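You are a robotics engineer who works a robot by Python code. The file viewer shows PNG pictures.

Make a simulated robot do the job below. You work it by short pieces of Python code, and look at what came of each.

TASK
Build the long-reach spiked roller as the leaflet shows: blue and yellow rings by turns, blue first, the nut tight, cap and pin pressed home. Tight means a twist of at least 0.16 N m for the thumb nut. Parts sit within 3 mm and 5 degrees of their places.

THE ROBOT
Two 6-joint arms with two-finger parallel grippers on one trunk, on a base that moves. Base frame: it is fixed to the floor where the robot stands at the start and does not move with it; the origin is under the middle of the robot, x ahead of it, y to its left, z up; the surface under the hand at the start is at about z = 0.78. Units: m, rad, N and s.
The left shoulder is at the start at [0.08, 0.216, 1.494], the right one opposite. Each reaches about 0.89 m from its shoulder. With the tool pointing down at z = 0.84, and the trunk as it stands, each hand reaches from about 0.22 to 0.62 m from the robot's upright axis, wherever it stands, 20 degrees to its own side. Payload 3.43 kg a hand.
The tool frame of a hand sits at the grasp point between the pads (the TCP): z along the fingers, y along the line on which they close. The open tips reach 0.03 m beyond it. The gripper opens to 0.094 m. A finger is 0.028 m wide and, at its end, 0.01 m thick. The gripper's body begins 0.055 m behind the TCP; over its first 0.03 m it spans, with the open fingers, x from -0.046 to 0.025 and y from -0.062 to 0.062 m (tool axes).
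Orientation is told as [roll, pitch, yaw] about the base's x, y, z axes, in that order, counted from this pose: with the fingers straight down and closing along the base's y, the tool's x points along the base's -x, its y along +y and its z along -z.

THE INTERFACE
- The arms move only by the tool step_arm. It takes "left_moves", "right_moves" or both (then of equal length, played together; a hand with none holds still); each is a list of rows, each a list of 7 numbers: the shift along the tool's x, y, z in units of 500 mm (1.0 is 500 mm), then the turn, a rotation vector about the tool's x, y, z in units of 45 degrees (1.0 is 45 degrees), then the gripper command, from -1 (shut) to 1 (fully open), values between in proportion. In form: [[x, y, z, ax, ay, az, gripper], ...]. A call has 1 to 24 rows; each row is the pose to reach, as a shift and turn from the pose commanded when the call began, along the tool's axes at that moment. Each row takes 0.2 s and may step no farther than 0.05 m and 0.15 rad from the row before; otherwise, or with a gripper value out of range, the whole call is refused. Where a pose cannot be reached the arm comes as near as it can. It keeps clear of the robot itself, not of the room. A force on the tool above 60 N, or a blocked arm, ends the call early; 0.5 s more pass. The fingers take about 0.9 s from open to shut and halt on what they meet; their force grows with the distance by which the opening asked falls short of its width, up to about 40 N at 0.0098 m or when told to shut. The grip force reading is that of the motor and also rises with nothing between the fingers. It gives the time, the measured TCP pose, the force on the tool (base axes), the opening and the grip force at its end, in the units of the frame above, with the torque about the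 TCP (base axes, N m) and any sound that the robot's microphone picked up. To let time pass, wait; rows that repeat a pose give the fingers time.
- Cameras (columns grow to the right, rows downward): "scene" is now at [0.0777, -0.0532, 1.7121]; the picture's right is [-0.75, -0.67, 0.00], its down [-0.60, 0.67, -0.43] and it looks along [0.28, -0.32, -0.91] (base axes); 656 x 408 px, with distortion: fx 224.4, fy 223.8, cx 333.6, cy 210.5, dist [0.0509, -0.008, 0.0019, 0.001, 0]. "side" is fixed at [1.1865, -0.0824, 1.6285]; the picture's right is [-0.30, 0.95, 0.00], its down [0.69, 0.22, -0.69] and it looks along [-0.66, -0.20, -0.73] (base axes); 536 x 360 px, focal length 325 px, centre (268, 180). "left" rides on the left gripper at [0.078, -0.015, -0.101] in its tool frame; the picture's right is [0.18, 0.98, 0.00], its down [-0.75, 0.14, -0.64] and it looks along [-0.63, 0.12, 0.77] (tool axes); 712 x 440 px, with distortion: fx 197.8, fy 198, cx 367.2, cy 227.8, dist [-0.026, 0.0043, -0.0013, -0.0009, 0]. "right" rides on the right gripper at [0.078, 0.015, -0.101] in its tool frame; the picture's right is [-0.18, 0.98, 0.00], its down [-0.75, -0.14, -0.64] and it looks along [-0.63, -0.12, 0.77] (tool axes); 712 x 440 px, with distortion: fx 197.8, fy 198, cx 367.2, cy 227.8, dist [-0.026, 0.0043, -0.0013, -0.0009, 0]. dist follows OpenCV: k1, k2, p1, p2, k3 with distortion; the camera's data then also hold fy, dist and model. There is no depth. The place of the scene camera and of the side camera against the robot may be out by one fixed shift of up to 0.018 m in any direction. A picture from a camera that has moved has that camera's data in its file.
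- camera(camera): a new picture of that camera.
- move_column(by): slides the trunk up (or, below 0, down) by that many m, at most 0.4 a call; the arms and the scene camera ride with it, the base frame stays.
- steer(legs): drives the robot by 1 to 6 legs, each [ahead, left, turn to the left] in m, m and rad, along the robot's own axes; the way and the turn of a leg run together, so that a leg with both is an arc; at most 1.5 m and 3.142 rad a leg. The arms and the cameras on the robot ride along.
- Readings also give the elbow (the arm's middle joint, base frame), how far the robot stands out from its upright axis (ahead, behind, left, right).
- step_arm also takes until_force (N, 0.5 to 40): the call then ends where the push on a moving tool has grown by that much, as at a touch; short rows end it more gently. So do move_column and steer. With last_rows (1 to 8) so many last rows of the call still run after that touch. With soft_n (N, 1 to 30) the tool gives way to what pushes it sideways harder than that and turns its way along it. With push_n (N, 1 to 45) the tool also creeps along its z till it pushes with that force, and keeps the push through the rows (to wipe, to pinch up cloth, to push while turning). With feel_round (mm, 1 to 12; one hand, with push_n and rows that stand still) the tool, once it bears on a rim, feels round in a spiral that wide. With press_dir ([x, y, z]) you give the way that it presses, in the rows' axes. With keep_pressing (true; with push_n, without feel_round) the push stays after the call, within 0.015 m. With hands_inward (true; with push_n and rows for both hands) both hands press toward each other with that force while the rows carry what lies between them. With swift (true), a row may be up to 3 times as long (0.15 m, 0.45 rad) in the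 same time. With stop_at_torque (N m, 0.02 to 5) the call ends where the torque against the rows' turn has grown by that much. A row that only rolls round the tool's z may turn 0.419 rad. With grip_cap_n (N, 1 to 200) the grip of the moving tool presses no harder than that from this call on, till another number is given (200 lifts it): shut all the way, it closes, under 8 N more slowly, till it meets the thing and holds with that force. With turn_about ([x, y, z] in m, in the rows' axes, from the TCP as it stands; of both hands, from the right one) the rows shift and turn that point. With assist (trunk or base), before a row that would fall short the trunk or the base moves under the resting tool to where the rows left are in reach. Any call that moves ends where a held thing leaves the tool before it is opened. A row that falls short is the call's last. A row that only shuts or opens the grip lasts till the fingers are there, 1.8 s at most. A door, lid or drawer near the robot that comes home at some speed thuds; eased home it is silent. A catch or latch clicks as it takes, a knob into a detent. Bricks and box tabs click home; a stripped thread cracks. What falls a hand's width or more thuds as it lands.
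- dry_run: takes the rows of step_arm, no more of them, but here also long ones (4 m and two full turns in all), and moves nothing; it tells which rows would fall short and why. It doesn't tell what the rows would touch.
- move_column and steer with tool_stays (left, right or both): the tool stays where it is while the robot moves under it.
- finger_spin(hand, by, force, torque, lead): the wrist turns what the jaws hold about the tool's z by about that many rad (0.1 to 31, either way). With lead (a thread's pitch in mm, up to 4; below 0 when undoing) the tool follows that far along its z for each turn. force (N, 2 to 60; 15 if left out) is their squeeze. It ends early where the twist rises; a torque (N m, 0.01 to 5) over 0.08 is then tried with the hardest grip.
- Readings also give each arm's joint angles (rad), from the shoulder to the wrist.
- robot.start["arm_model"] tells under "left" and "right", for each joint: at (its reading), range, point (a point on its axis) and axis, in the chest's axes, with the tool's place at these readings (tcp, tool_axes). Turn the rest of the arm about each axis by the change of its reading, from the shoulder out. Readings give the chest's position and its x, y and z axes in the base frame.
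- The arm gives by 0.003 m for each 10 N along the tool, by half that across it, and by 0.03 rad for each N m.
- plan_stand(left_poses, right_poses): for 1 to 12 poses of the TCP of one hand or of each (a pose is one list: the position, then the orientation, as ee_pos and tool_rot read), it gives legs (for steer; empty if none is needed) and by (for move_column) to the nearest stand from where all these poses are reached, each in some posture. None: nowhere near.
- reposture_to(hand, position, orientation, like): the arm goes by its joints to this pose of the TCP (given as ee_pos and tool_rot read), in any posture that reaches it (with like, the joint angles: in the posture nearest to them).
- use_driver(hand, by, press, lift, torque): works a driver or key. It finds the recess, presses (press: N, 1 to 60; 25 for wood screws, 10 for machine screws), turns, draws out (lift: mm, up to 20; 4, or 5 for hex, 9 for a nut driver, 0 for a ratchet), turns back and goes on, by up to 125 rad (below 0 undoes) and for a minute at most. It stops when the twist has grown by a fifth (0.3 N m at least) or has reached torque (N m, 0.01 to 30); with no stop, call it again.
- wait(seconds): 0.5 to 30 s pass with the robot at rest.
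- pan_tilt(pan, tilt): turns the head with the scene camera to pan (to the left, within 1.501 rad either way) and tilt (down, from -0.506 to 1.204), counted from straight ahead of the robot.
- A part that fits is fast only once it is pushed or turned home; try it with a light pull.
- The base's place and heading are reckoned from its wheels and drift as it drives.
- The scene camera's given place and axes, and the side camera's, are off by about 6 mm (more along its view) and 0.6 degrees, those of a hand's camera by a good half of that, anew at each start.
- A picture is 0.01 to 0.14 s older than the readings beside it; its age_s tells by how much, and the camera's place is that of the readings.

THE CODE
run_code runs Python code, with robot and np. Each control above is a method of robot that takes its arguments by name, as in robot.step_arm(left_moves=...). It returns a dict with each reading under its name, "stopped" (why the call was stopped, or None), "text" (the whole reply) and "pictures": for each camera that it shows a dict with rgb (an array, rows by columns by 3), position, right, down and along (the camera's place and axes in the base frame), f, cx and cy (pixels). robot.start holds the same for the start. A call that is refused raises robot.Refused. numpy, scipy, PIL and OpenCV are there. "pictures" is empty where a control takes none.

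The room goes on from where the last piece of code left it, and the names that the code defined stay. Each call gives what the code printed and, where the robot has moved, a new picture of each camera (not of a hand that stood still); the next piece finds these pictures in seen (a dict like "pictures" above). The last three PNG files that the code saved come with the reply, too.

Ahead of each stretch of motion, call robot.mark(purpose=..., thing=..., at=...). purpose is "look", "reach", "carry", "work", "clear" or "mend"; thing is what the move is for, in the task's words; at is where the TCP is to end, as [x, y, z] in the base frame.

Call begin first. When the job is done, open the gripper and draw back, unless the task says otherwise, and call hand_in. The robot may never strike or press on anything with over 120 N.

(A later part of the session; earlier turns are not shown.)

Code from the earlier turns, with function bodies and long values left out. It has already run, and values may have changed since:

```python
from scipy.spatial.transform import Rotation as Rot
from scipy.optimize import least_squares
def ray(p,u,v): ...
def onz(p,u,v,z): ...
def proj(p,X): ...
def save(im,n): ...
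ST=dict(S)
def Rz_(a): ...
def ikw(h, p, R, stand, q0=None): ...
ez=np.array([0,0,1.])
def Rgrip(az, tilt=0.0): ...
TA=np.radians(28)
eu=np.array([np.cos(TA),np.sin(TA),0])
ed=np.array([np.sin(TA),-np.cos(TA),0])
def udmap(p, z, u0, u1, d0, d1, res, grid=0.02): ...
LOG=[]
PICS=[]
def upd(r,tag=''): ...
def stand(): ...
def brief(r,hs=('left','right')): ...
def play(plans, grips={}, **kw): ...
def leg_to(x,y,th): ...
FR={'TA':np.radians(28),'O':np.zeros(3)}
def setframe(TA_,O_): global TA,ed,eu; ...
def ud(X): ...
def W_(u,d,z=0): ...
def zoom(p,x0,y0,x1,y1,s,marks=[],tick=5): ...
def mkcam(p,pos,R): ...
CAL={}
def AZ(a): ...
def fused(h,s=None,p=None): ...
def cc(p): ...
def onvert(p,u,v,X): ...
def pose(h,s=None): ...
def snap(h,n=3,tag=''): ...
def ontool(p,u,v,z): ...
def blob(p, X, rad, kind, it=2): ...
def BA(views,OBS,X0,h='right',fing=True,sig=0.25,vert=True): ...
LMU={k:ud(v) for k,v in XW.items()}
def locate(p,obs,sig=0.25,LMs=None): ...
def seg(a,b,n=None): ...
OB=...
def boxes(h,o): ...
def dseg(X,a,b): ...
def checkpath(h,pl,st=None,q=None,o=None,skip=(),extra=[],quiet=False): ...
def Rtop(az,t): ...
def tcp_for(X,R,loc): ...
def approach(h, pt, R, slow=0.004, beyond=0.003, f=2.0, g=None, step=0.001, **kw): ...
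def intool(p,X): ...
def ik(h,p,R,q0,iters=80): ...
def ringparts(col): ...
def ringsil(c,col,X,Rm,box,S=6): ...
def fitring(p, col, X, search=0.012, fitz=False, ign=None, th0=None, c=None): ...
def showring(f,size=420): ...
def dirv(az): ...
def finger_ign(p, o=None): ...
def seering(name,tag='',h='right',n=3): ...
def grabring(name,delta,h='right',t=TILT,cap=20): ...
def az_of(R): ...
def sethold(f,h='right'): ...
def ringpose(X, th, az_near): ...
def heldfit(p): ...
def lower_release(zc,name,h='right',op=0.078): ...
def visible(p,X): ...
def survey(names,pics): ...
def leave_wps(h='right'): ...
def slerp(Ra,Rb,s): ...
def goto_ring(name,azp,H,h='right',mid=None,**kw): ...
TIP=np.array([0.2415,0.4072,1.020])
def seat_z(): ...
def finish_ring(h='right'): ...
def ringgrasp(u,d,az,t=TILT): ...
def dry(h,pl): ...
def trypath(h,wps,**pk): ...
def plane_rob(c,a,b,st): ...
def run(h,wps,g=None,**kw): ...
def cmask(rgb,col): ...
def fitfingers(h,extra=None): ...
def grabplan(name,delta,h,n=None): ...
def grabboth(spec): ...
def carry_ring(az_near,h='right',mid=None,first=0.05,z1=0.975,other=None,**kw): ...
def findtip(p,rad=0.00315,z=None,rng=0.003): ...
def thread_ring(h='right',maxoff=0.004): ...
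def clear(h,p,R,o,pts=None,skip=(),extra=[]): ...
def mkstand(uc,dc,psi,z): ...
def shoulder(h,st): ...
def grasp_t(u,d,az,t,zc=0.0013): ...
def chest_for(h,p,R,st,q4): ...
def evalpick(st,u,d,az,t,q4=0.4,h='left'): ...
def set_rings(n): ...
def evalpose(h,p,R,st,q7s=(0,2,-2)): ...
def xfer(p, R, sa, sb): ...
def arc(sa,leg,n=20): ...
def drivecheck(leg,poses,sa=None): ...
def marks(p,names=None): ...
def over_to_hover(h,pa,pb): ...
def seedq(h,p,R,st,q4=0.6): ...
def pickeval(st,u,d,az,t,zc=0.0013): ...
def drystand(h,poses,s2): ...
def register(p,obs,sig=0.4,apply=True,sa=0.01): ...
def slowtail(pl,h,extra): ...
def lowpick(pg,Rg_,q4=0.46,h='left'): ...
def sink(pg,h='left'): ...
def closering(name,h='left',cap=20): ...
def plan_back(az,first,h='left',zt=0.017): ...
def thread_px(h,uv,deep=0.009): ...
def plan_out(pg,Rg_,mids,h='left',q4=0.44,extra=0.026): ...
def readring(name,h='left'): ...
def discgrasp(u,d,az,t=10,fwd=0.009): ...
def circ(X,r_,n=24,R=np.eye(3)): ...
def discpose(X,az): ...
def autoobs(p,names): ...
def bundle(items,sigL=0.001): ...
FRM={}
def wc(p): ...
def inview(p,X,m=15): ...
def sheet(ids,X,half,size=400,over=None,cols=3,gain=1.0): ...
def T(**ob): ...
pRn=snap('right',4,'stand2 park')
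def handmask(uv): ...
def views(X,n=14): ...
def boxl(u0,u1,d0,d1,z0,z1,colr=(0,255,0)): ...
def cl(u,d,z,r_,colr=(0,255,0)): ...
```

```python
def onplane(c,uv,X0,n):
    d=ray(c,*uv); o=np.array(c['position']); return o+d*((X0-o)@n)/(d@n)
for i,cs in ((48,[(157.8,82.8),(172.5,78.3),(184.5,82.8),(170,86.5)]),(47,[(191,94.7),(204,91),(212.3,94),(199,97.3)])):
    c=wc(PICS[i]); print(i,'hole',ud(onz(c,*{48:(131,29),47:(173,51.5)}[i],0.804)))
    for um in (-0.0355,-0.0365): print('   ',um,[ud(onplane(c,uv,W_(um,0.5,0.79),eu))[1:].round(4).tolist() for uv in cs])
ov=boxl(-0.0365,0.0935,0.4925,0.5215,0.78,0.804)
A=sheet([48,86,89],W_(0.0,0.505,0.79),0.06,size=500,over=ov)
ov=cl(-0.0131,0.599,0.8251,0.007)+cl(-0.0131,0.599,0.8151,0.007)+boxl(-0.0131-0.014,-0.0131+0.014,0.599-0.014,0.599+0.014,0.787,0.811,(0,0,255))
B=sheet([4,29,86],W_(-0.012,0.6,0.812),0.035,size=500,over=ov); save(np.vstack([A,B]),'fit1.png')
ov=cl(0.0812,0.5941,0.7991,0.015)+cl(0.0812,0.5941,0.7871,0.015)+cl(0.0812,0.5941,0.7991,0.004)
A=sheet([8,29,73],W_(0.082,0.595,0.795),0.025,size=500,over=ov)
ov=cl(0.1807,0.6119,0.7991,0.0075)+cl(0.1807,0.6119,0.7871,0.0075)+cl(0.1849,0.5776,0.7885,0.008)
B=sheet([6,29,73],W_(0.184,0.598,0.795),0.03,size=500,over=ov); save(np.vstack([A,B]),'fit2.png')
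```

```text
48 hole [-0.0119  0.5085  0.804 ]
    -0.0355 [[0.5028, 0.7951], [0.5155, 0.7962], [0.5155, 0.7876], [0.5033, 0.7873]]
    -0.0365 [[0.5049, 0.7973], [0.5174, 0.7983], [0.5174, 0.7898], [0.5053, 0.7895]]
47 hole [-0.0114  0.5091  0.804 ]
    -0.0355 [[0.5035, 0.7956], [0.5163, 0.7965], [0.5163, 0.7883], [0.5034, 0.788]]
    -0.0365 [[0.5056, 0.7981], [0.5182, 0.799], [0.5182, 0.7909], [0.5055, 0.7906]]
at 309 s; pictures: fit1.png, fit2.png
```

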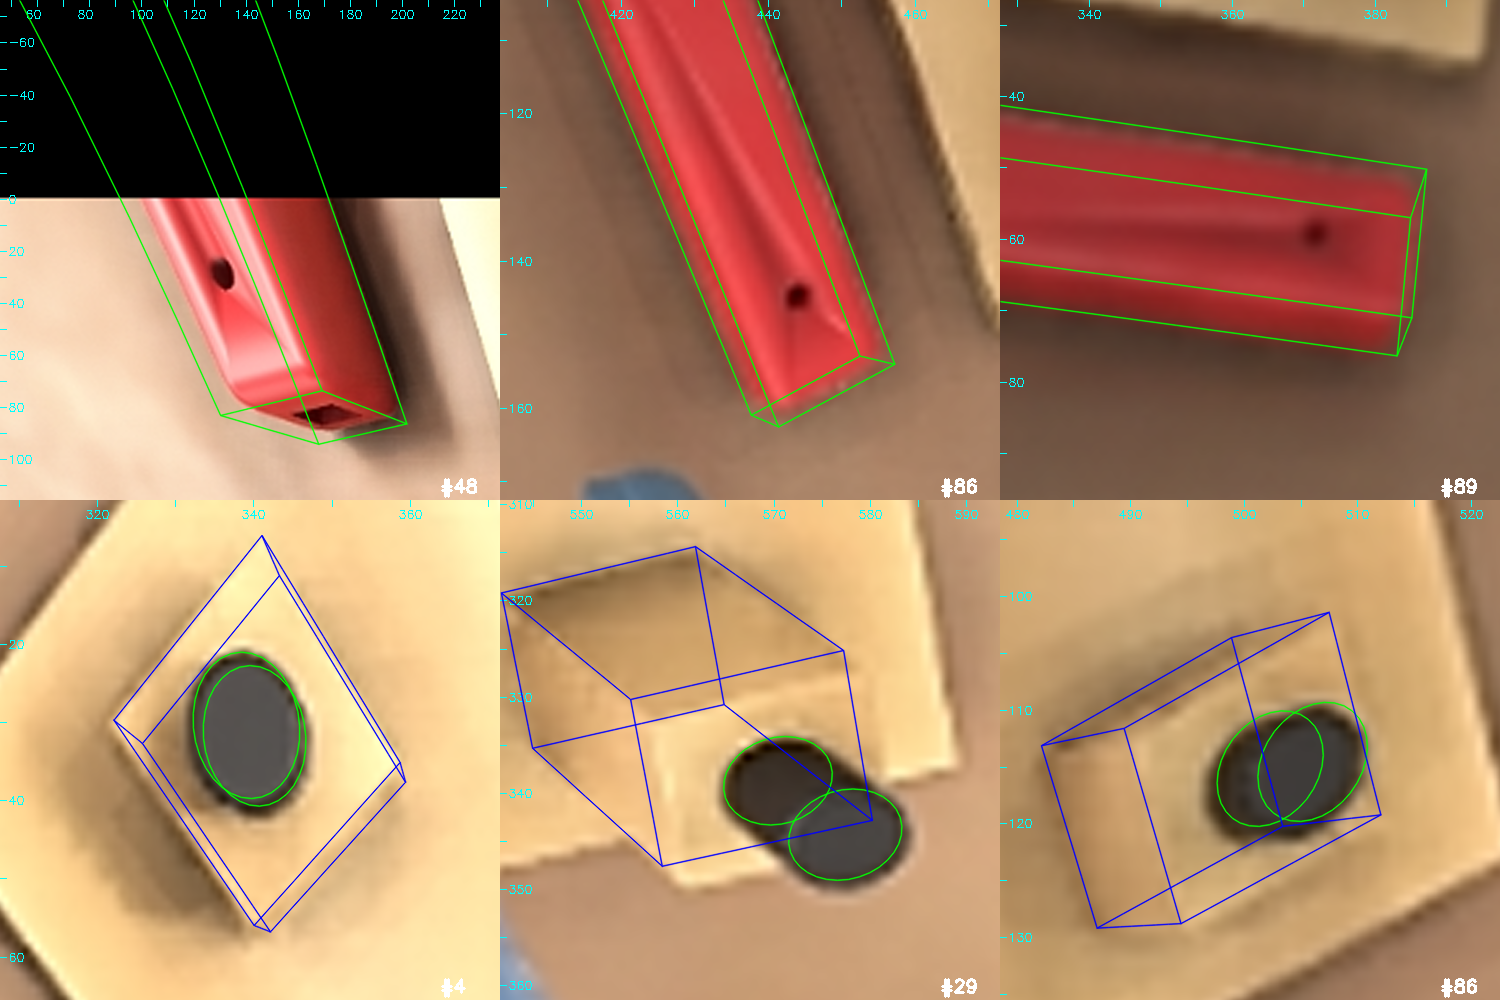

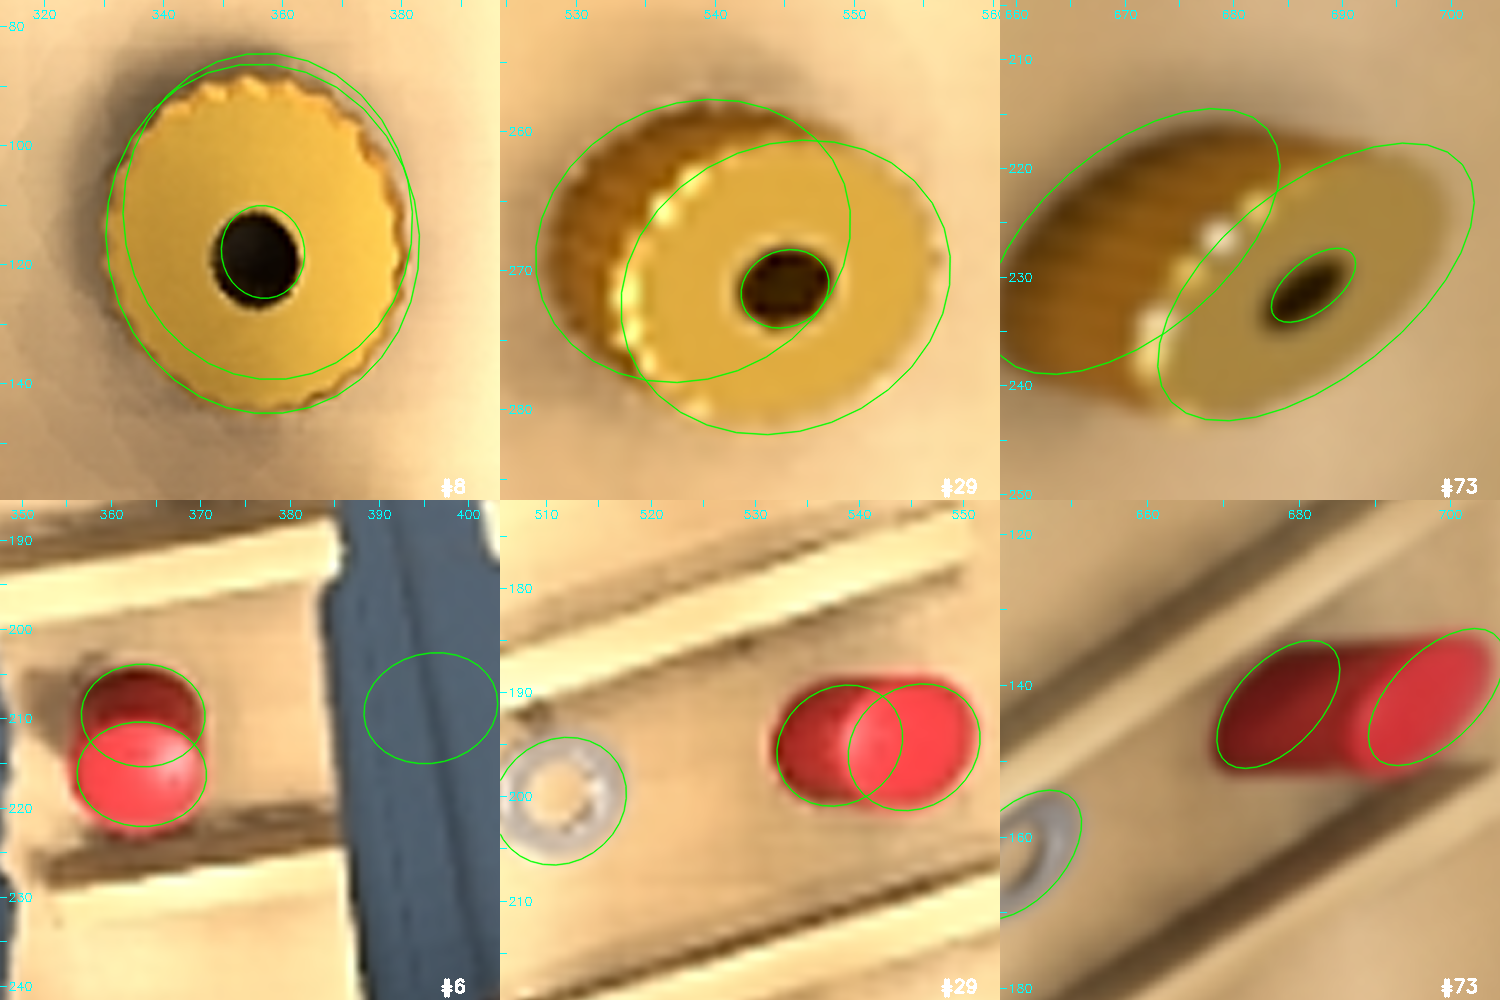

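```python
def Rv(az_cam,lean=0): return Rgrip(AZ(az_cam+180),np.radians(lean))   # camera toward az_cam; lean>0: fingers lean away from the camera's side
LAM=35
RG1=Rgrip(AZ(90),np.radians(-LAM))      # camera on the near side, fingers leaning back toward -d
G1=tcp_for(W_(0.4675,0.362,0.809),RG1,[0,0,0.03])
def guardM(): return np.array([np.cross(ez,-eu)*np.sign(np.cross(ed,ez)@eu),ez,-eu]).T@np.array([eu,ed,ez])
MG=guardM(); print(np.linalg.det(MG)); RG2=MG@RG1; print('tool z',ud(FR['O']+RG2[:,2]),'tool x',ud(FR['O']+RG2[:,0]))
def G2(zb): return W_(0.1897,0.407,zb)+MG@(G1-W_(0.4675,0.338,0.8128))
print(ud(G2(0.96)),ud(G2(0.909)))
def best(h,p,R,st,seeds):
    s=shoulder(h,st); a=np.arctan2(*(p-0.205*R[:,2]-s)[1::-1])-st[2]; a=(a+np.pi)%(2*np.pi)-np.pi; res=[]
    for q5,q7 in seeds:
        q,e,pts=ikw(h,p,R,st,np.array([a if h=='left' else -a,0.3,0,1.2,q5,-1.3,q7])); res.append((round(float(e),3),q.round(2).tolist()))
    return sorted(res)[0]
for S in [(0.118,-0.03,75),(0.10,-0.02,73),(0.09,-0.01,72),(0.118,-0.043,75)]:
    st=mkstand(*S,1.504); print(S,'R',ud(shoulder('right',st))[:2],'L',ud(shoulder('left',st))[:2])
    print('   trunk for',{n:round(chest_for('right',W_(*x),Rv(0),st,0.55)[0],3) for n,x in dict(washer=(0.185,0.578,0.818),nut=(0.081,0.594,0.819),cap=(0.181,0.612,0.819),pin=(-0.013,0.599,0.845)).items()},'guard',round(chest_for('left',G1,RG1,st,0.55)[0],3))
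    print('   axle',best('right',W_(TIP[0],TIP[1],1.064),Rv(180),st,[(0,-1),(0,1)]))
    print('   handle in',best('right',W_(-0.10,0.407,0.93),Rv(0,18),st,[(0,1.5),(0,-1.5)]),'pin',best('right',W_(0,0.407,0.985),Rv(0),st,[(0,1.5),(0,-1.5)]))
    s_=st.copy(); s_[3]=chest_for('left',G1,RG1,st,0.55)[0]
    print('   G1',best('left',G1,RG1,s_,[(0,0)]),'G2',best('left',G2(0.965),RG2,st,[(1,1),(-1,-1),(1,-1),(-1,1)]))
```

```text
1.0000000000000002
tool z [ 0.8192  0.     -0.5736] tool x [-0.5736  0.     -0.8192]
[0.1689 0.407  1.0012] [0.1689 0.407  0.9502]
(0.118, -0.03, 75) R [-0.0695  0.1028] L [ 0.3471 -0.0089]
   trunk for {'washer': np.float64(1.429), 'nut': np.float64(1.461), 'cap': np.float64(1.389), 'pin': np.float64(1.504)} guard 1.432
   axle (0.003, [-0.53, 0.27, 0.0, 1.75, 0.0, -2.01, -0.77])
   handle in (0.0, [0.15, -0.14, 0.0, 1.78, -0.31, -1.67, 1.65]) pin (0.0, [0.04, -0.11, 0.0, 1.96, -0.0, -1.84, 1.8])
   G1 (0.0, [-0.03, 0.62, 0.0, 0.55, -0.14, -1.77, -0.22]) G2 (0.0, [-0.96, 0.61, 0.0, 0.74, -0.75, -1.97, 2.19])
(0.1, -0.02, 73) R [-0.0828  0.1192] L [ 0.3297 -0.0069]
   trunk for {'washer': np.float64(1.439), 'nut': np.float64(1.474), 'cap': np.float64(1.402), 'pin': 1.508} guard 1.429
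   axle (0.004, [-0.55, 0.27, 0.0, 1.75, 0.0, -2.01, -0.73])
   handle in (0.0, [0.14, -0.18, 0.0, 1.81, -0.31, -1.68, 1.7]) pin (0.0, [0.02, -0.15, 0.0, 1.99, 0.0, -1.84, 1.85])
   G1 (0.0, [-0.03, 0.63, 0.0, 0.55, -0.16, -1.77, -0.25]) G2 (0.0, [-0.97, 0.55, 0.0, 0.84, -0.78, -1.98, 2.14])
(0.09, -0.01, 72) R [-0.0903  0.1324] L [ 0.3199 -0.0009]
   trunk for {'washer': np.float64(1.448), 'nut': np.float64(1.485), 'cap': np.float64(1.413), 'pin': 1.508} guard 1.432
   axle (0.005, [-0.56, 0.26, 0.0, 1.76, 0.0, -2.01, -0.69])
   handle in (0.0, [0.12, -0.21, 0.0, 1.84, -0.31, -1.69, 1.74]) pin (0.0, [-0.0, -0.18, 0.0, 2.02, 0.0, -1.84, 1.89])
   G1 (0.0, [-0.03, 0.62, 0.0, 0.55, -0.17, -1.76, -0.27]) G2 (0.0, [-0.98, 0.51, 0.0, 0.92, -0.79, -2.0, 2.11])
(0.118, -0.043, 75) R [-0.0695  0.0898] L [ 0.3471 -0.0219]
   trunk for {'washer': np.float64(1.413), 'nut': np.float64(1.446), 'cap': np.float64(1.37), 'pin': np.float64(1.489)} guard 1.416
   axle (0.0, [-0.51, 0.3, 0.0, 1.71, 0.0, -2.01, -0.8])
   handle in (0.0, [0.16, -0.1, 0.0, 1.74, -0.31, -1.67, 1.65]) pin (0.0, [0.05, -0.08, 0.0, 1.92, -0.0, -1.84, 1.79])
   G1 (0.0, [-0.03, 0.65, 0.0, 0.55, -0.13, -1.8, -0.22]) G2 (0.0, [-0.94, 0.67, 0.0, 0.63, -0.75, -1.92, 2.22])
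at 309 s; pictures: none, as the robot has not moved
```

```python
def mintrunk(h,p,R,st,seeds,m=0.04):
    for z in np.arange(1.30,1.506,0.01):
        s=st.copy(); s[3]=z; e,q=best(h,p,R,s,seeds)
        if e<0.001 and abs(q[5])<2.007-m: return round(z,2)
for S in [(-0.11,0.06,62),(-0.09,0.06,60),(-0.09,0.05,64),(-0.07,0.06,62)]:
    st=mkstand(*S,1.504); print(S,'R',ud(shoulder('right',st))[:2],'L',ud(shoulder('left',st))[:2])
    print('   trunk for',{n:round(float(chest_for('right',W_(*x),Rv(0),st,0.6)[0]),3) for n,x in dict(washer=(0.185,0.578,0.818),nut=(0.081,0.594,0.819),cap=(0.181,0.612,0.819),pin=(-0.013,0.599,0.845)).items()},'guard',round(chest_for('left',G1,RG1,st,0.55)[0],3),'axle from',mintrunk('right',W_(TIP[0],TIP[1],1.064),Rv(180),st,[(0,-0.5)]))
    print('   handle in',best('right',W_(-0.092,0.407,0.925),Rv(0,18),st,[(0,2.3)]),'pin',best('right',W_(0,0.407,0.985),Rv(180),st,[(0,-0.5)]))
    s_=st.copy(); s_[3]=chest_for('left',G1,RG1,st,0.55)[0]
    print('   G1',best('left',G1,RG1,s_,[(0,0)]),'G2',best('left',G2(1.037),RG2,st,[(-1,2)]),best('left',G2(0.909),RG2,st,[(-1,2)]))
save(sheet([84,77,62,39,29,89],W_(TIP[0],TIP[1],1.005),0.018,size=450),'thread.png')
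```

```text
(-0.11, 0.06, 62) R [-0.2629  0.2315] L [0.118  0.0291]
   trunk for {'washer': 1.384, 'nut': 1.473, 'cap': 1.355, 'pin': 1.508} guard 1.339 axle from 1.47
   handle in (0.0, [-0.44, -0.17, 0.0, 1.8, -0.2, -1.87, 2.46]) pin (0.0, [-0.49, -0.1, 0.0, 1.95, 0.0, -1.84, -0.59])
   G1 (0.0, [0.15, 0.79, 0.0, 0.55, -0.36, -1.83, -0.65]) G2 (0.0, [-0.79, 0.12, 0.0, 1.72, -1.01, -1.96, 1.52]) (0.0, [-0.79, 0.14, 0.0, 1.29, -0.91, -1.73, 1.86])
(-0.09, 0.06, 60) R [-0.2368  0.2368] L [0.1367 0.0211]
   trunk for {'washer': 1.419, 'nut': 1.496, 'cap': 1.392, 'pin': 1.508} guard 1.347 axle from 1.49
   handle in (0.0, [-0.36, -0.24, 0.0, 1.85, -0.21, -1.85, 2.42]) pin (0.0, [-0.42, -0.17, 0.0, 2.01, 0.0, -1.84, -0.62])
   G1 (0.0, [0.08, 0.78, 0.0, 0.55, -0.35, -1.83, -0.61]) G2 (0.0, [-0.86, 0.15, 0.0, 1.67, -1.01, -1.99, 1.55]) (0.0, [-0.86, 0.18, 0.0, 1.23, -0.9, -1.75, 1.9])
(-0.09, 0.05, 64) R [-0.2488  0.2161] L [0.1389 0.027 ]
   trunk for {'washer': 1.386, 'nut': 1.471, 'cap': 1.355, 'pin': 1.508} guard 1.357 axle from 1.48
   handle in (0.0, [-0.4, -0.18, 0.0, 1.8, -0.21, -1.86, 2.39]) pin (0.0, [-0.46, -0.11, 0.0, 1.95, 0.0, -1.84, -0.65])
   G1 (0.0, [0.16, 0.76, 0.0, 0.55, -0.35, -1.81, -0.61]) G2 (0.0, [-0.8, 0.14, 0.0, 1.69, -1.01, -2.0, 1.55]) (0.0, [-0.8, 0.16, 0.0, 1.25, -0.9, -1.76, 1.9])
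(-0.07, 0.06, 62) R [-0.2229  0.2315] L [0.158  0.0291]
   trunk for {'washer': 1.429, 'nut': 1.501, 'cap': 1.402, 'pin': 1.508} guard 1.376 axle from 1.5
   handle in (0.0, [-0.35, -0.26, 0.0, 1.87, -0.22, -1.84, 2.37]) pin (0.0, [-0.41, -0.19, 0.0, 2.03, 0.0, -1.84, -0.67])
   G1 (0.0, [0.1, 0.73, 0.0, 0.55, -0.33, -1.79, -0.57]) G2 (0.008, [-0.88, 0.15, 0.0, 1.67, -1.01, -2.01, 1.58]) (0.0, [-0.88, 0.18, 0.0, 1.23, -0.89, -1.79, 1.93])
at 309 s; pictures: thread.png
```

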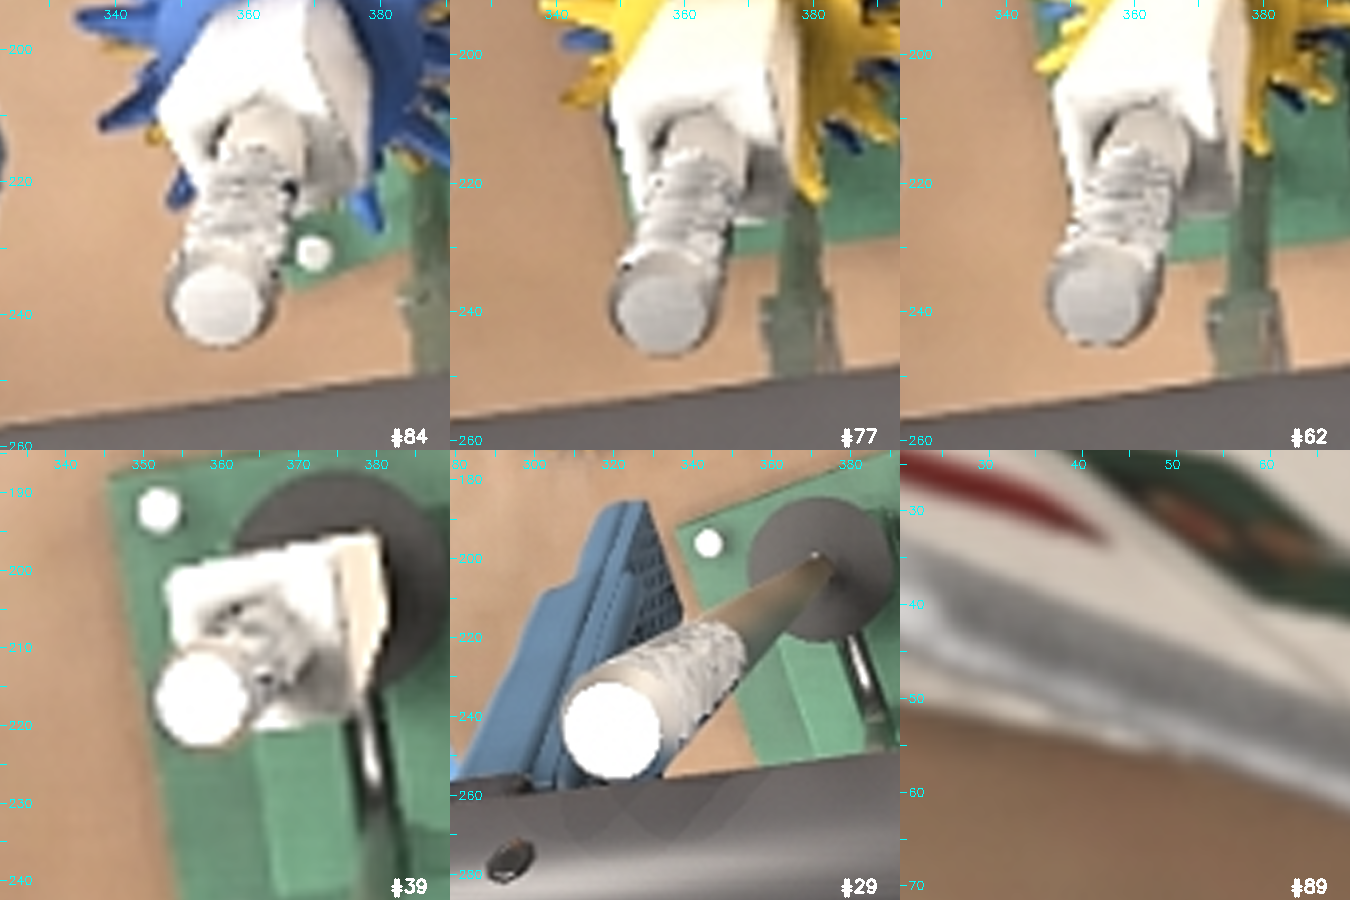

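```python
c=cc(pRn); print('legs on floor',ud(onz(c,454,97,0)),ud(onz(c,477,108,0)),'table corner',ud(onz(c,676,47,0.78)))
s1=stand(); s3=mkstand(-0.115,0.060,62,s1[3]); leg=leg_to(*s3[:3]); print(leg)
OB['rings']=(np.array([[0.2418,0.4074,z] for z in np.arange(0.85,0.9736,0.005)]),0.029); OB['disc']=(np.array([[0.2418+0.017*np.cos(a),0.4074+0.017*np.sin(a),0.985] for a in np.linspace(0,6.28,24)]),0.0045)
p,R=pose('left'); w2=p+0.01*dirv(120); w2[2]=1.068
plL=run('left',[(p+[0,0,0.02],R),(w2,R)],mincl=0.003,dry=True,vmax=0.03); qL=checkpath('left',plL,quiet=True)[-1][0]
drivecheck(leg,{'left':(w2,R,qL),'right':(*pose('right'),np.array(ST['right_joint angles']))})
for s in arc(s1,leg,6):
    psi=np.degrees(TA-s[2]); print(ud(s[:2]).round(2),round(psi),[ (ud(s[:2])+0.38*np.array([np.cos(np.radians(psi+k)),np.sin(np.radians(psi+k))])).round(2).tolist() for k in (-60,60,180)])
```

```text
legs on floor [-0.4628  0.2943  0.    ] [-0.5828  0.2379  0.    ] table corner [-0.531   0.2355  0.78  ]
[0.17486948724162893, -0.6350017580590717, 1.5444525313163167]
left rows 3 err 0.0000 margin [1.66 0.94 0.32 2.74 0.04 0.53] end q [-0.19 -0.15  0.    2.25 -0.12 -1.97 -2.48] {'axle': (0.026, 'finger'), 'tube': (0.026, 'tip'), 'rings': (0.009, 'tip'), 'disc': (0.011, 'tip')}
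centre u,d range [-0.115  -0.0565] [0.48   0.0688]
left ends [0.2245 0.3115 1.068 ] az 31 [-0.19 -0.15  0.    2.25 -0.12 -1.97 -2.48] {'axle': (0.032, 'tip'), 'post': (0.083, 'tip'), 'tube': (0.064, 'tip'), 'rings': (0.048, 'tip'), 'disc': (0.051, 'tip')}
right ends [-0.1022  0.6034  1.0538] az -4 [ 0.2   0.14  0.    1.86  0.27 -1.94  1.9 ] {}
[0.48 0.07] 150 [[0.48, 0.45], [0.15, -0.12], [0.81, -0.12]]
[0.39 0.  ] 136 [[0.49, 0.37], [0.03, -0.1], [0.67, -0.26]]
[ 0.29 -0.04] 121 [[0.48, 0.29], [-0.09, -0.05], [0.49, -0.37]]
[ 0.18 -0.06] 106 [[0.45, 0.22], [-0.18, 0.03], [0.29, -0.42]]
[ 0.08 -0.04] 91 [[0.4, 0.15], [-0.26, 0.14], [0.09, -0.42]]
[-0.03 -0.  ] 77 [[0.34, 0.11], [-0.3, 0.26], [-0.11, -0.37]]
[-0.12  0.06] 62 [[0.26, 0.07], [-0.32, 0.38], [-0.29, -0.28]]
at 309 s; pictures: scene, side
```

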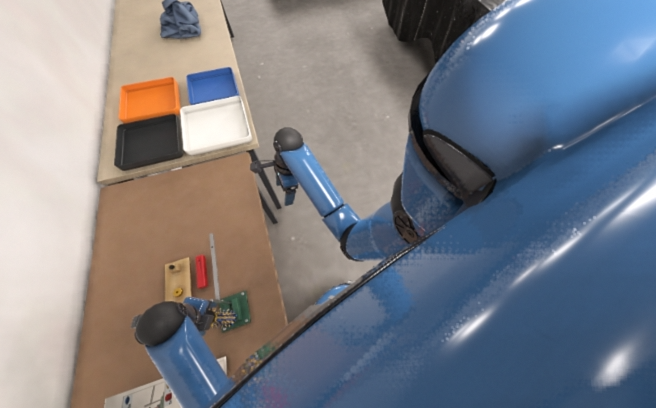

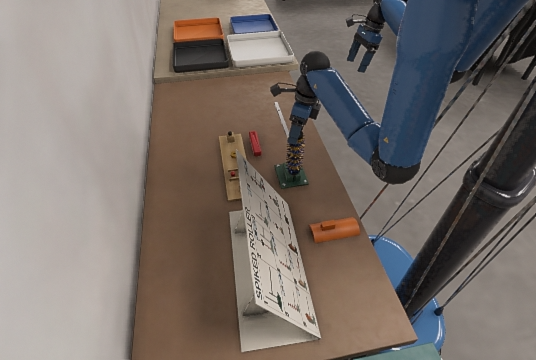

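```python
robot.mark(purpose='clear',thing='black disc',at=list(w2))
r=play({'left':plL}); assert not r['stopped']; pPre=snap('left',3,'before drive 3')
robot.mark(purpose='reach',thing='washer',at=list(W_(0.185,0.578,0.818)))
r=upd(robot.steer(legs=[leg]),'steer'); brief(r); print(ud(stand()[:2]),np.degrees(TA-stand()[2]))
pR=snap('right',4,'stand3'); pL=snap('left',4,'stand3')
save(zoom(pR,0,0,712,440,2,marks(pR,('s1','s2','s3','s4','nut','tip','post','hole')),tick=25),'R.png')
save(zoom(pL,0,0,712,440,2,marks(pL,('s1','s2','s3','s4','nut','tip','post','hole')),tick=25),'L.png')
```

```text
t 314.4 stopped None chest z 1.505 {}
  left ud [0.2213 0.3073 1.0669] rot [0.006, 0.165, 3.108] F [0.6, 0.4, 0.0] T [-0.02, -0.01, 0.0] open 0.0602 grip 0.0 q [-0.188, -0.147, 0.0, 2.246, -0.117, -1.969, -2.471]
  right ud [-0.0909  0.6124  1.0544] rot [0.001, 0.258, -2.558] F [-0.3, 0.7, -0.4] T [0.02, 0.02, -0.01] open 0.0781 grip 0.0 q [0.195, 0.145, 0.0, 1.862, 0.271, -1.936, 1.899]
  >> ['cut short: leg 1']
[-0.1265  0.0702] 59.49733080432825
at 314 s; pictures: scene, right, left, side, R.png, L.png
```

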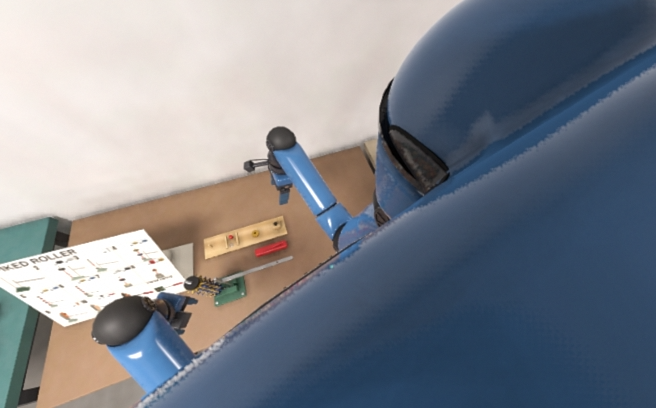

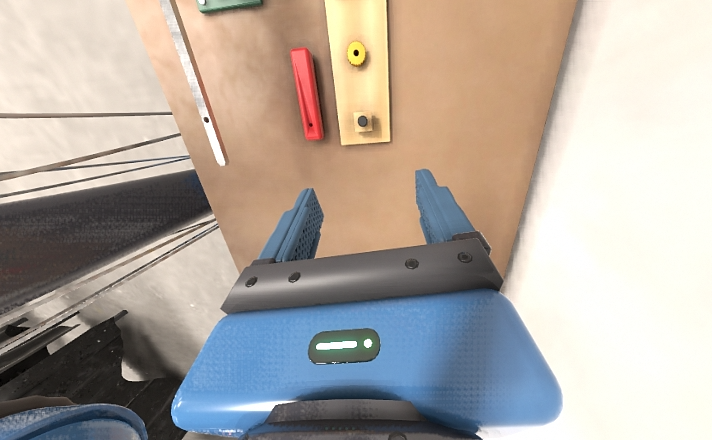

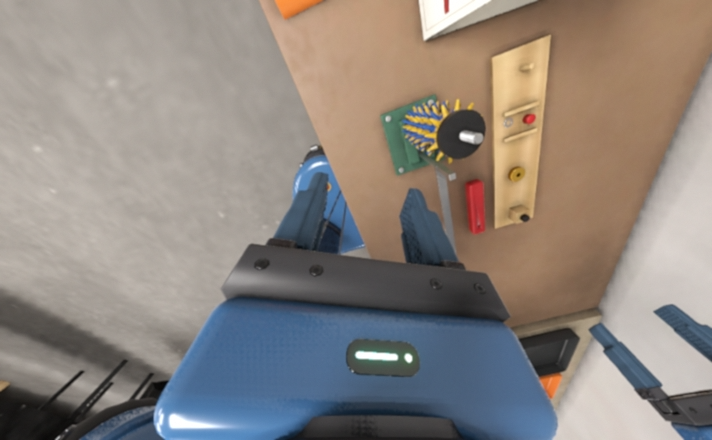

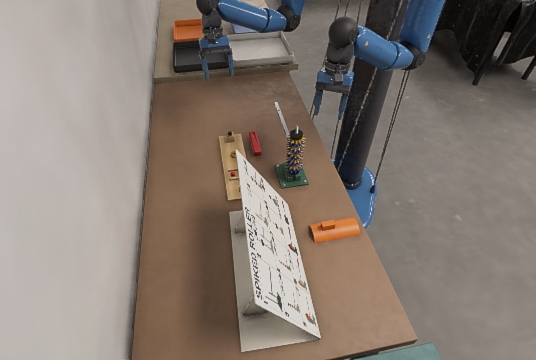

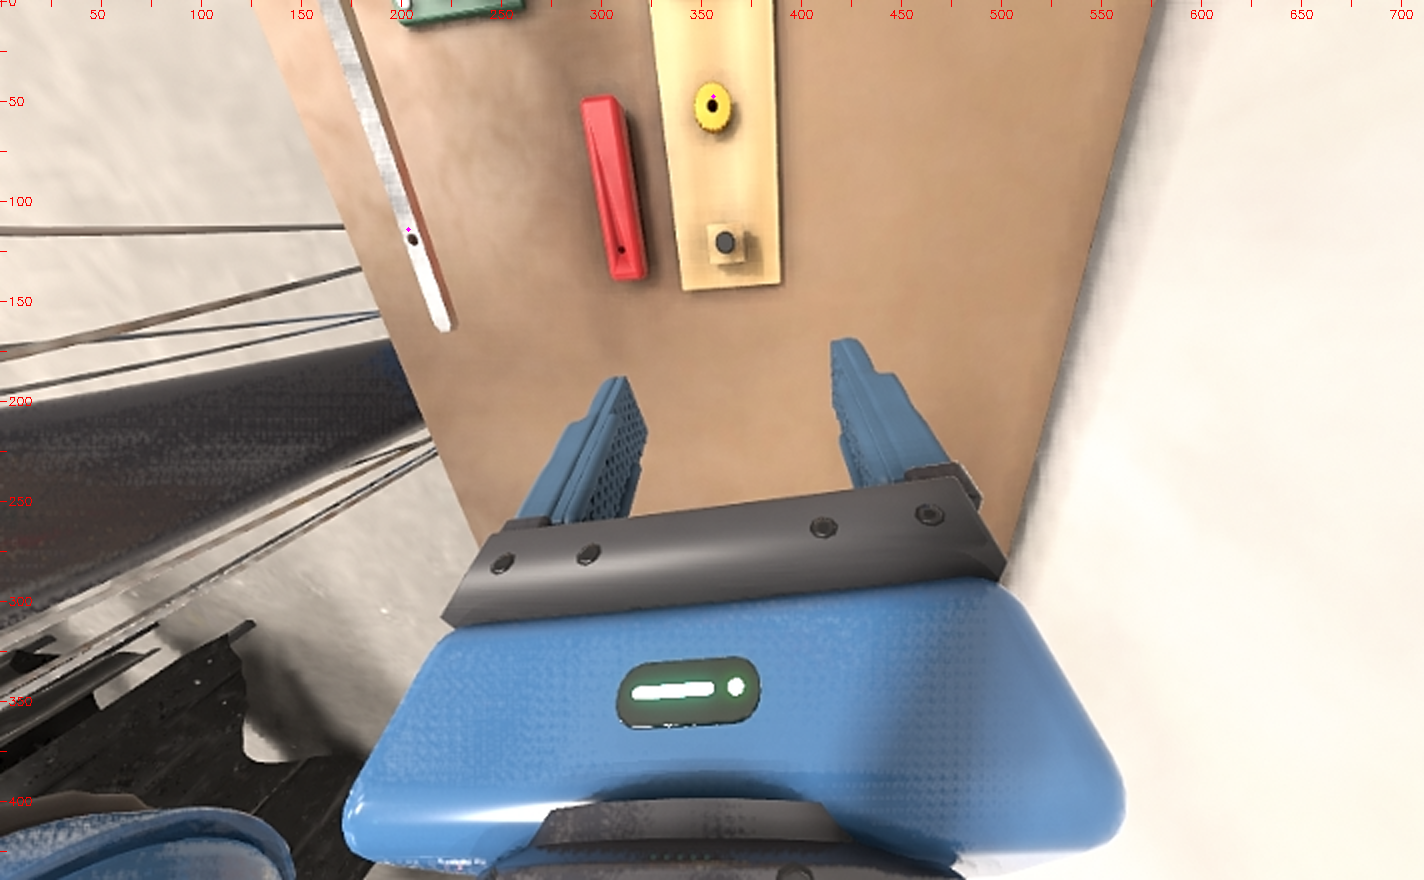

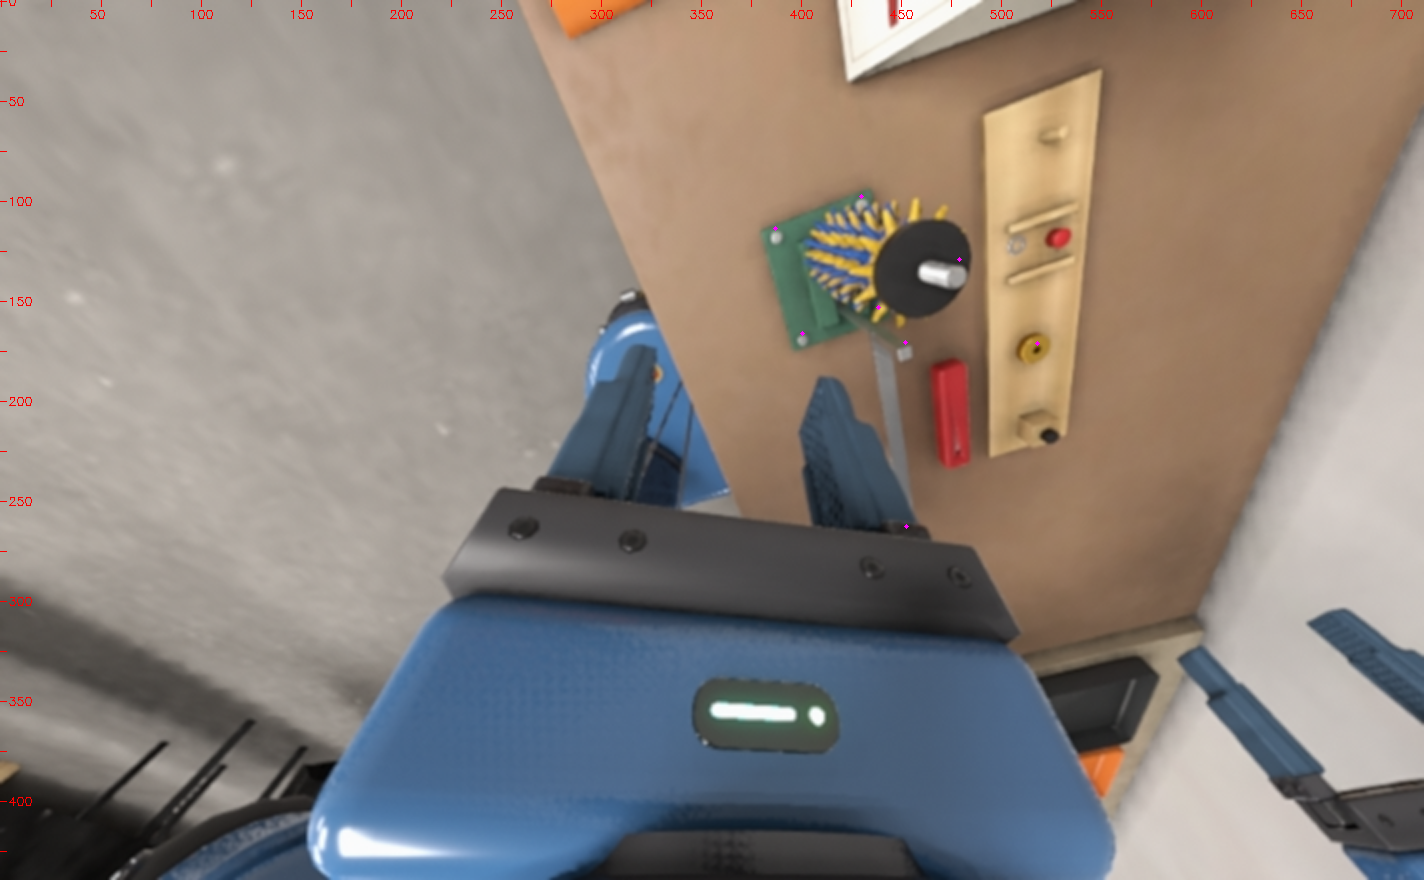

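```python
print(r['text'])
LMU['pin']=np.array([-0.0131,0.599,0.8251]); LMU['hh']=np.array([-0.0115,0.5068,0.8035]); LMU['nut']=np.array([0.0815,0.5945,0.7988]); LMU['cap']=np.array([0.1807,0.6119,0.7987]); LMU['wB']=np.array([0.1849,0.5776,0.7885])
save(np.hstack([zoom(pR,190,105,240,175,9),zoom(pR,290,35,390,145,6)[:630]]),'R.png'); save(zoom(pL,375,95,545,230,7),'L.png')
```

```text
time: 314.4
left_ee_pos: [0.3348, -0.1688, 1.0669]
left_tool_rot: [0.006, 0.165, 3.108]
left_wrist_force: [0.6, 0.4, 0.0]
left_torque: [-0.02, -0.01, 0.0]
left_opening: 0.0602
left_finger_force: 0.0
left_joint angles: [-0.188, -0.147, 0.0, 2.246, -0.117, -1.969, -2.471]
left_elbow: [0.0883, 0.0327, 1.1412]
right_ee_pos: [0.1942, -0.5821, 1.0544]
right_tool_rot: [0.001, 0.258, -2.558]
right_wrist_force: [-0.3, 0.7, -0.4]
right_torque: [0.02, 0.02, -0.01]
right_opening: 0.0781
right_finger_force: 0.0
right_joint angles: [0.195, 0.145, 0.0, 1.862, 0.271, -1.936, 1.899]
right_elbow: [-0.0693, -0.4052, 1.15]
trunk travel left (down, up): [-0.836, 0.004]
robot x, y, heading: [-0.0833, -0.1156, -0.566]
stands out: [0.542, 0.407, 0.357, 0.348]
chest position: [-0.0826, -0.1145, 1.505]
chest axes: [[0.8422, -0.5391, 0.0002], [0.5391, 0.8422, -0.0011], [0.0004, 0.001, 1.0]]
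head pan, tilt: [-0.841, 1.131]
cut short: leg 1
at 314 s; pictures: R.png, L.png
```

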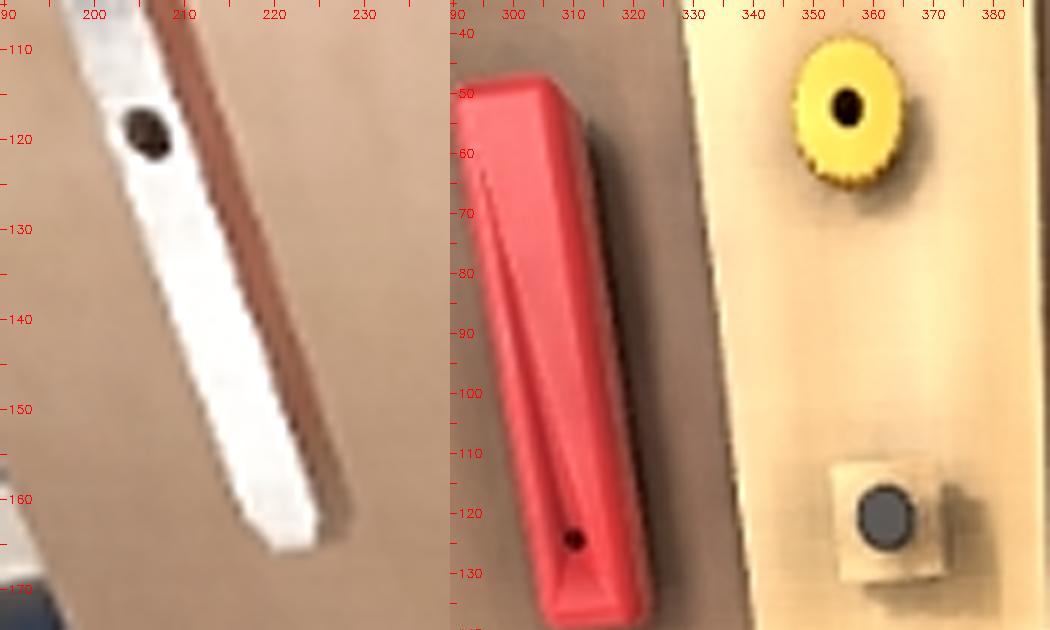

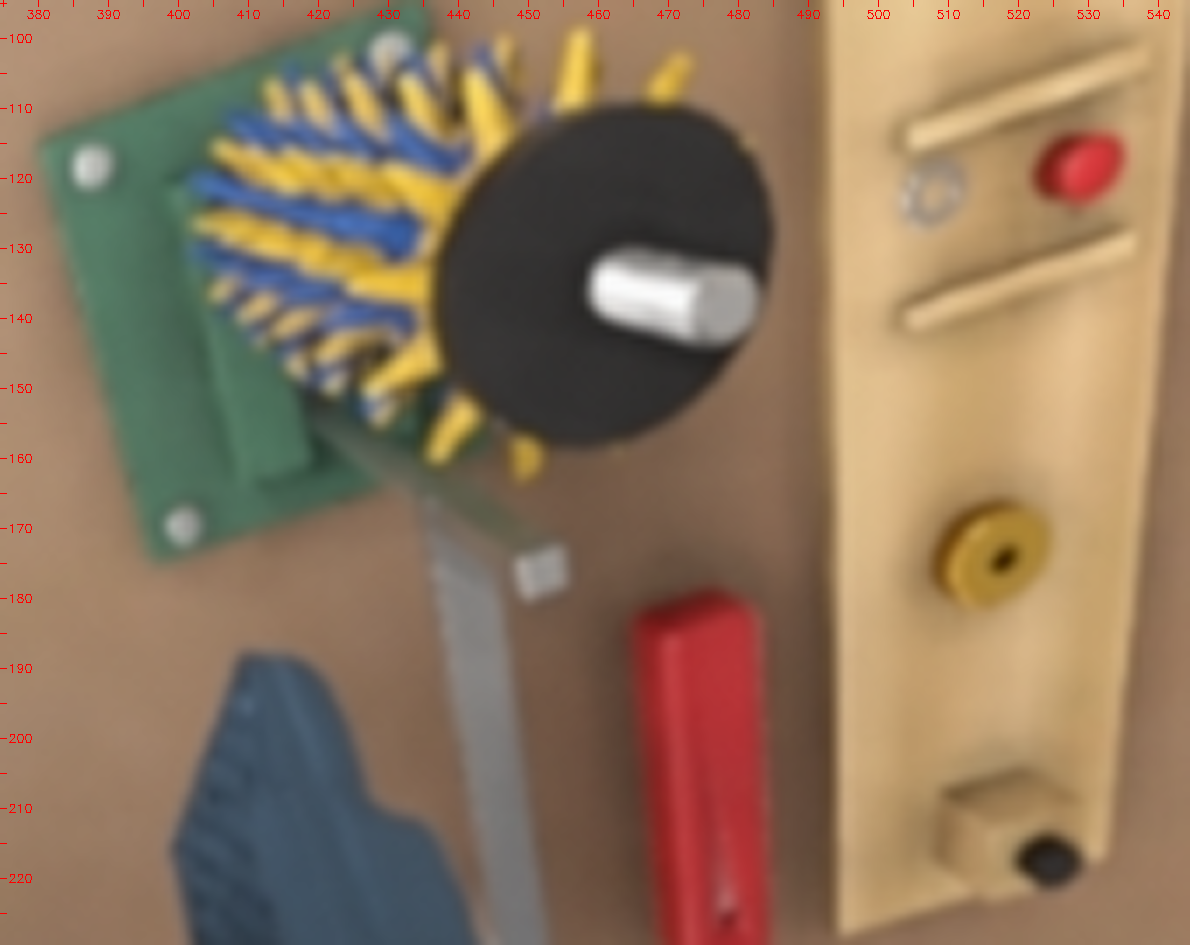

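```python
def register2(items,sig=0.4,sa=0.02,apply=True):
    TA0,O0=FR['TA'],FR['O'].copy(); piv=W_(0.24,0.41)
    def f(x):
        Q=Rz_(x[2]); res=[]
        for k,(p,obs) in enumerate(items):
            P_,R_=fused(p['hand'],p['st'],p); y=x[3+6*k:9+6*k]; R=Rot.from_rotvec(y[3:]).as_matrix()@R_; h=p['hand']; c=mkcam(p,P_+y[:3]+R@CAL[h][0],R@CAL[h][1])
            res+=[(proj(c,piv+Q@(W_(*LMU[n])-piv)+[x[0],x[1],0])[0]-np.array(uv))/sig for n,uv in obs]
        return np.r_[np.concatenate(res),x[2]/sa,x[3:]/np.tile([0.0006]*3+[0.0012]*3,len(items))]
    s=least_squares(f,np.zeros(3+6*len(items)),x_scale=1e-3); x=s.x; n=2*sum(len(o) for p,o in items)
    print('shift u,d',(ud(FR['O']+[x[0],x[1],0])[:2]*1000).round(1),'turn %.4f'%x[2],'pose corr',(x[3:]*1000).round(1),'\n res px',(s.fun[:n]*sig).round(1))
    if apply: setframe(TA0+x[2],piv+Rz_(x[2])@(O0-piv)+[x[0],x[1],0])
obR=[('hole',(205.8,119.3)),('barend',(222.3,165.5)),('nut',(355.7,52.2)),('pin',(362.2,120.8)),('hh',(310.2,124.5))]
obL=[('s4',(387.6,118.2)),('s2',(400.6,169.7)),('s3',(430.3,101.7)),('post',(451.9,176.3)),('tip',(478.2,137.6)),('nut',(517.9,174.5)),('wB',(507.7,122.1)),('pin',(525.3,217.9))]
register2([(pR,obR),(pL,obL)])
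FRM['3']=(FR['TA'],FR['O'].copy()); pR['frame']=pL['frame']=FRM['3']
st=stand(); print(ud(st[:2]),np.degrees(TA-st[2]),'R',ud(shoulder('right',st))[:2],'L',ud(shoulder('left',st))[:2])
MG=guardM(); RG1=Rgrip(AZ(90),np.radians(-LAM)); G1=tcp_for(W_(0.4675,0.362,0.809),RG1,[0,0,0.03]); RG2=MG@RG1
print('   trunk for',{n:round(float(chest_for('right',W_(*x),Rv(0),st,0.6)[0]),3) for n,x in dict(washer=(0.185,0.578,0.818),nut=(0.081,0.594,0.819),cap=(0.181,0.612,0.819),pin=(-0.013,0.599,0.845)).items()},'guard',round(chest_for('left',G1,RG1,st,0.55)[0],3),'axle from',mintrunk('right',W_(TIP[0],TIP[1],1.064),Rv(180),st,[(0,-0.5)]))
print('   handle in',best('right',W_(-0.092,0.407,0.925),Rv(0,18),st,[(0,2.3)]),'pin',best('right',W_(0,0.407,0.985),Rv(180),st,[(0,-0.5)]))
s_=st.copy(); s_[3]=chest_for('left',G1,RG1,st,0.55)[0]
print('   G1',best('left',G1,RG1,s_,[(0,0)]),'G2',best('left',G2(1.037),RG2,st,[(-1,2)]),best('left',G2(0.909),RG2,st,[(-1,2)]))
```

```text
shift u,d [-6.1 -1. ] turn 0.0052 pose corr [-0.   0.2 -0.2 -0.1  0.4 -0.5  0.  -0.2 -0.1 -0.1 -0.   0.6] 
 res px [ 0.1  0.5 -0.2 -0.9  0.2  0.2  0.2 -0.1 -0.4  0.3 -0.  -0.2  0.4 -0.2 -0.4  0.2  0.1 -0.5  0.   0.3 -0.  -0.5 -0.3  0.3  0.5  0.2]
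[-0.1186  0.0693] 59.7957905370696 R [-0.2648  0.2466] L [0.108  0.0296]
   trunk for {'washer': 1.396, 'nut': 1.483, 'cap': 1.369, 'pin': 1.508} guard 1.33 axle from 1.47
   handle in (0.0, [-0.45, -0.19, 0.0, 1.81, -0.18, -1.87, 2.51]) pin (0.0, [-0.5, -0.12, 0.0, 1.96, 0.0, -1.84, -0.54])
   G1 (0.0, [0.13, 0.81, 0.0, 0.55, -0.37, -1.84, -0.67]) G2 (0.0, [-0.8, 0.11, 0.0, 1.73, -1.01, -1.94, 1.5]) (0.0, [-0.8, 0.13, 0.0, 1.3, -0.92, -1.71, 1.85])
at 314 s; pictures: none, as the robot has not moved
```

```python
for t,l in LOG:
    if 9<l['time']<30: print(t,l['time'],l['right_ee_pos'],l['right_tool_rot'],l['right_wrist_force'],l['right_opening'],l['right_finger_force'],str(l['stopped'])[:30])
save(np.hstack([udmap(wc(PICS[6]),0.796,0.14,0.22,0.555,0.635,0.00014,0.01),udmap(wc(PICS[84]),0.796,0.14,0.22,0.555,0.635,0.00014,0.01)]),'rails.png')
save(np.hstack([zoom(PICS[i],330,175,400,245,7) for i in (9,12,13)]),'wA.png')
```

```text
9.6 [0.4015, -0.467, 0.8554] [0.004, -0.001, 0.484] [0.4, 0.0, 0.6] 0.0324 0.2 None
play 10.6 [0.4013, -0.4653, 0.8256] [-0.002, -0.01, 0.484] [-3.9, 0.2, 15.9] 0.0323 0.1 None
rel 11.4 [0.3957, -0.4656, 0.825] [-0.002, -0.002, 0.484] [-0.2, 0.8, 0.1] 0.0324 0.1 None
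rel 13.8 [0.3981, -0.466, 0.8187] [0.0, -0.002, 0.484] [-1.0, 0.2, 1.0] 0.0324 0.5 stopped in row 10 (right hand)
rel 14.7 [0.3971, -0.4672, 0.8169] [0.0, 0.0, 0.484] [0.7, 0.6, 1.3] 0.0138 39.6 None
 16.7 [0.397, -0.4684, 0.9353] [-0.002, -0.002, 0.484] [-0.3, 0.2, 0.0] 0.0138 39.9 None
play 18.7 [0.3966, -0.2505, 1.0734] [-0.002, 0.0, 0.484] [0.1, 0.4, 0.1] 0.0138 39.7 None
rel 19.7 [0.402, -0.2477, 1.0526] [0.0, -0.002, 0.484] [0.1, 0.0, 0.1] 0.0138 39.7 None
rel 21.3 [0.4008, -0.251, 1.0504] [0.0, 0.0, 0.484] [0.3, 0.2, -0.2] 0.0138 40.0 stopped in row 6 (right hand):
rel 23.7 [0.399, -0.2484, 1.0424] [0.0, 0.0, 0.484] [0.5, 0.1, 0.1] 0.0138 40.3 None
rel 25.3 [0.3987, -0.2503, 1.0239] [0.0, 0.0, 0.484] [-0.1, -0.1, 0.6] 0.0138 39.8 stopped in row 6 (right hand):
rel 28.4 [0.3989, -0.2491, 0.979] [0.0, 0.0, 0.484] [-0.2, -0.8, -0.4] 0.0138 39.9 None
rel 29.4 [0.3985, -0.2489, 0.9787] [0.0, 0.0, 0.486] [0.0, 0.0, 0.3] 0.0567 0.0 None
at 314 s; pictures: rails.png, wA.png
```

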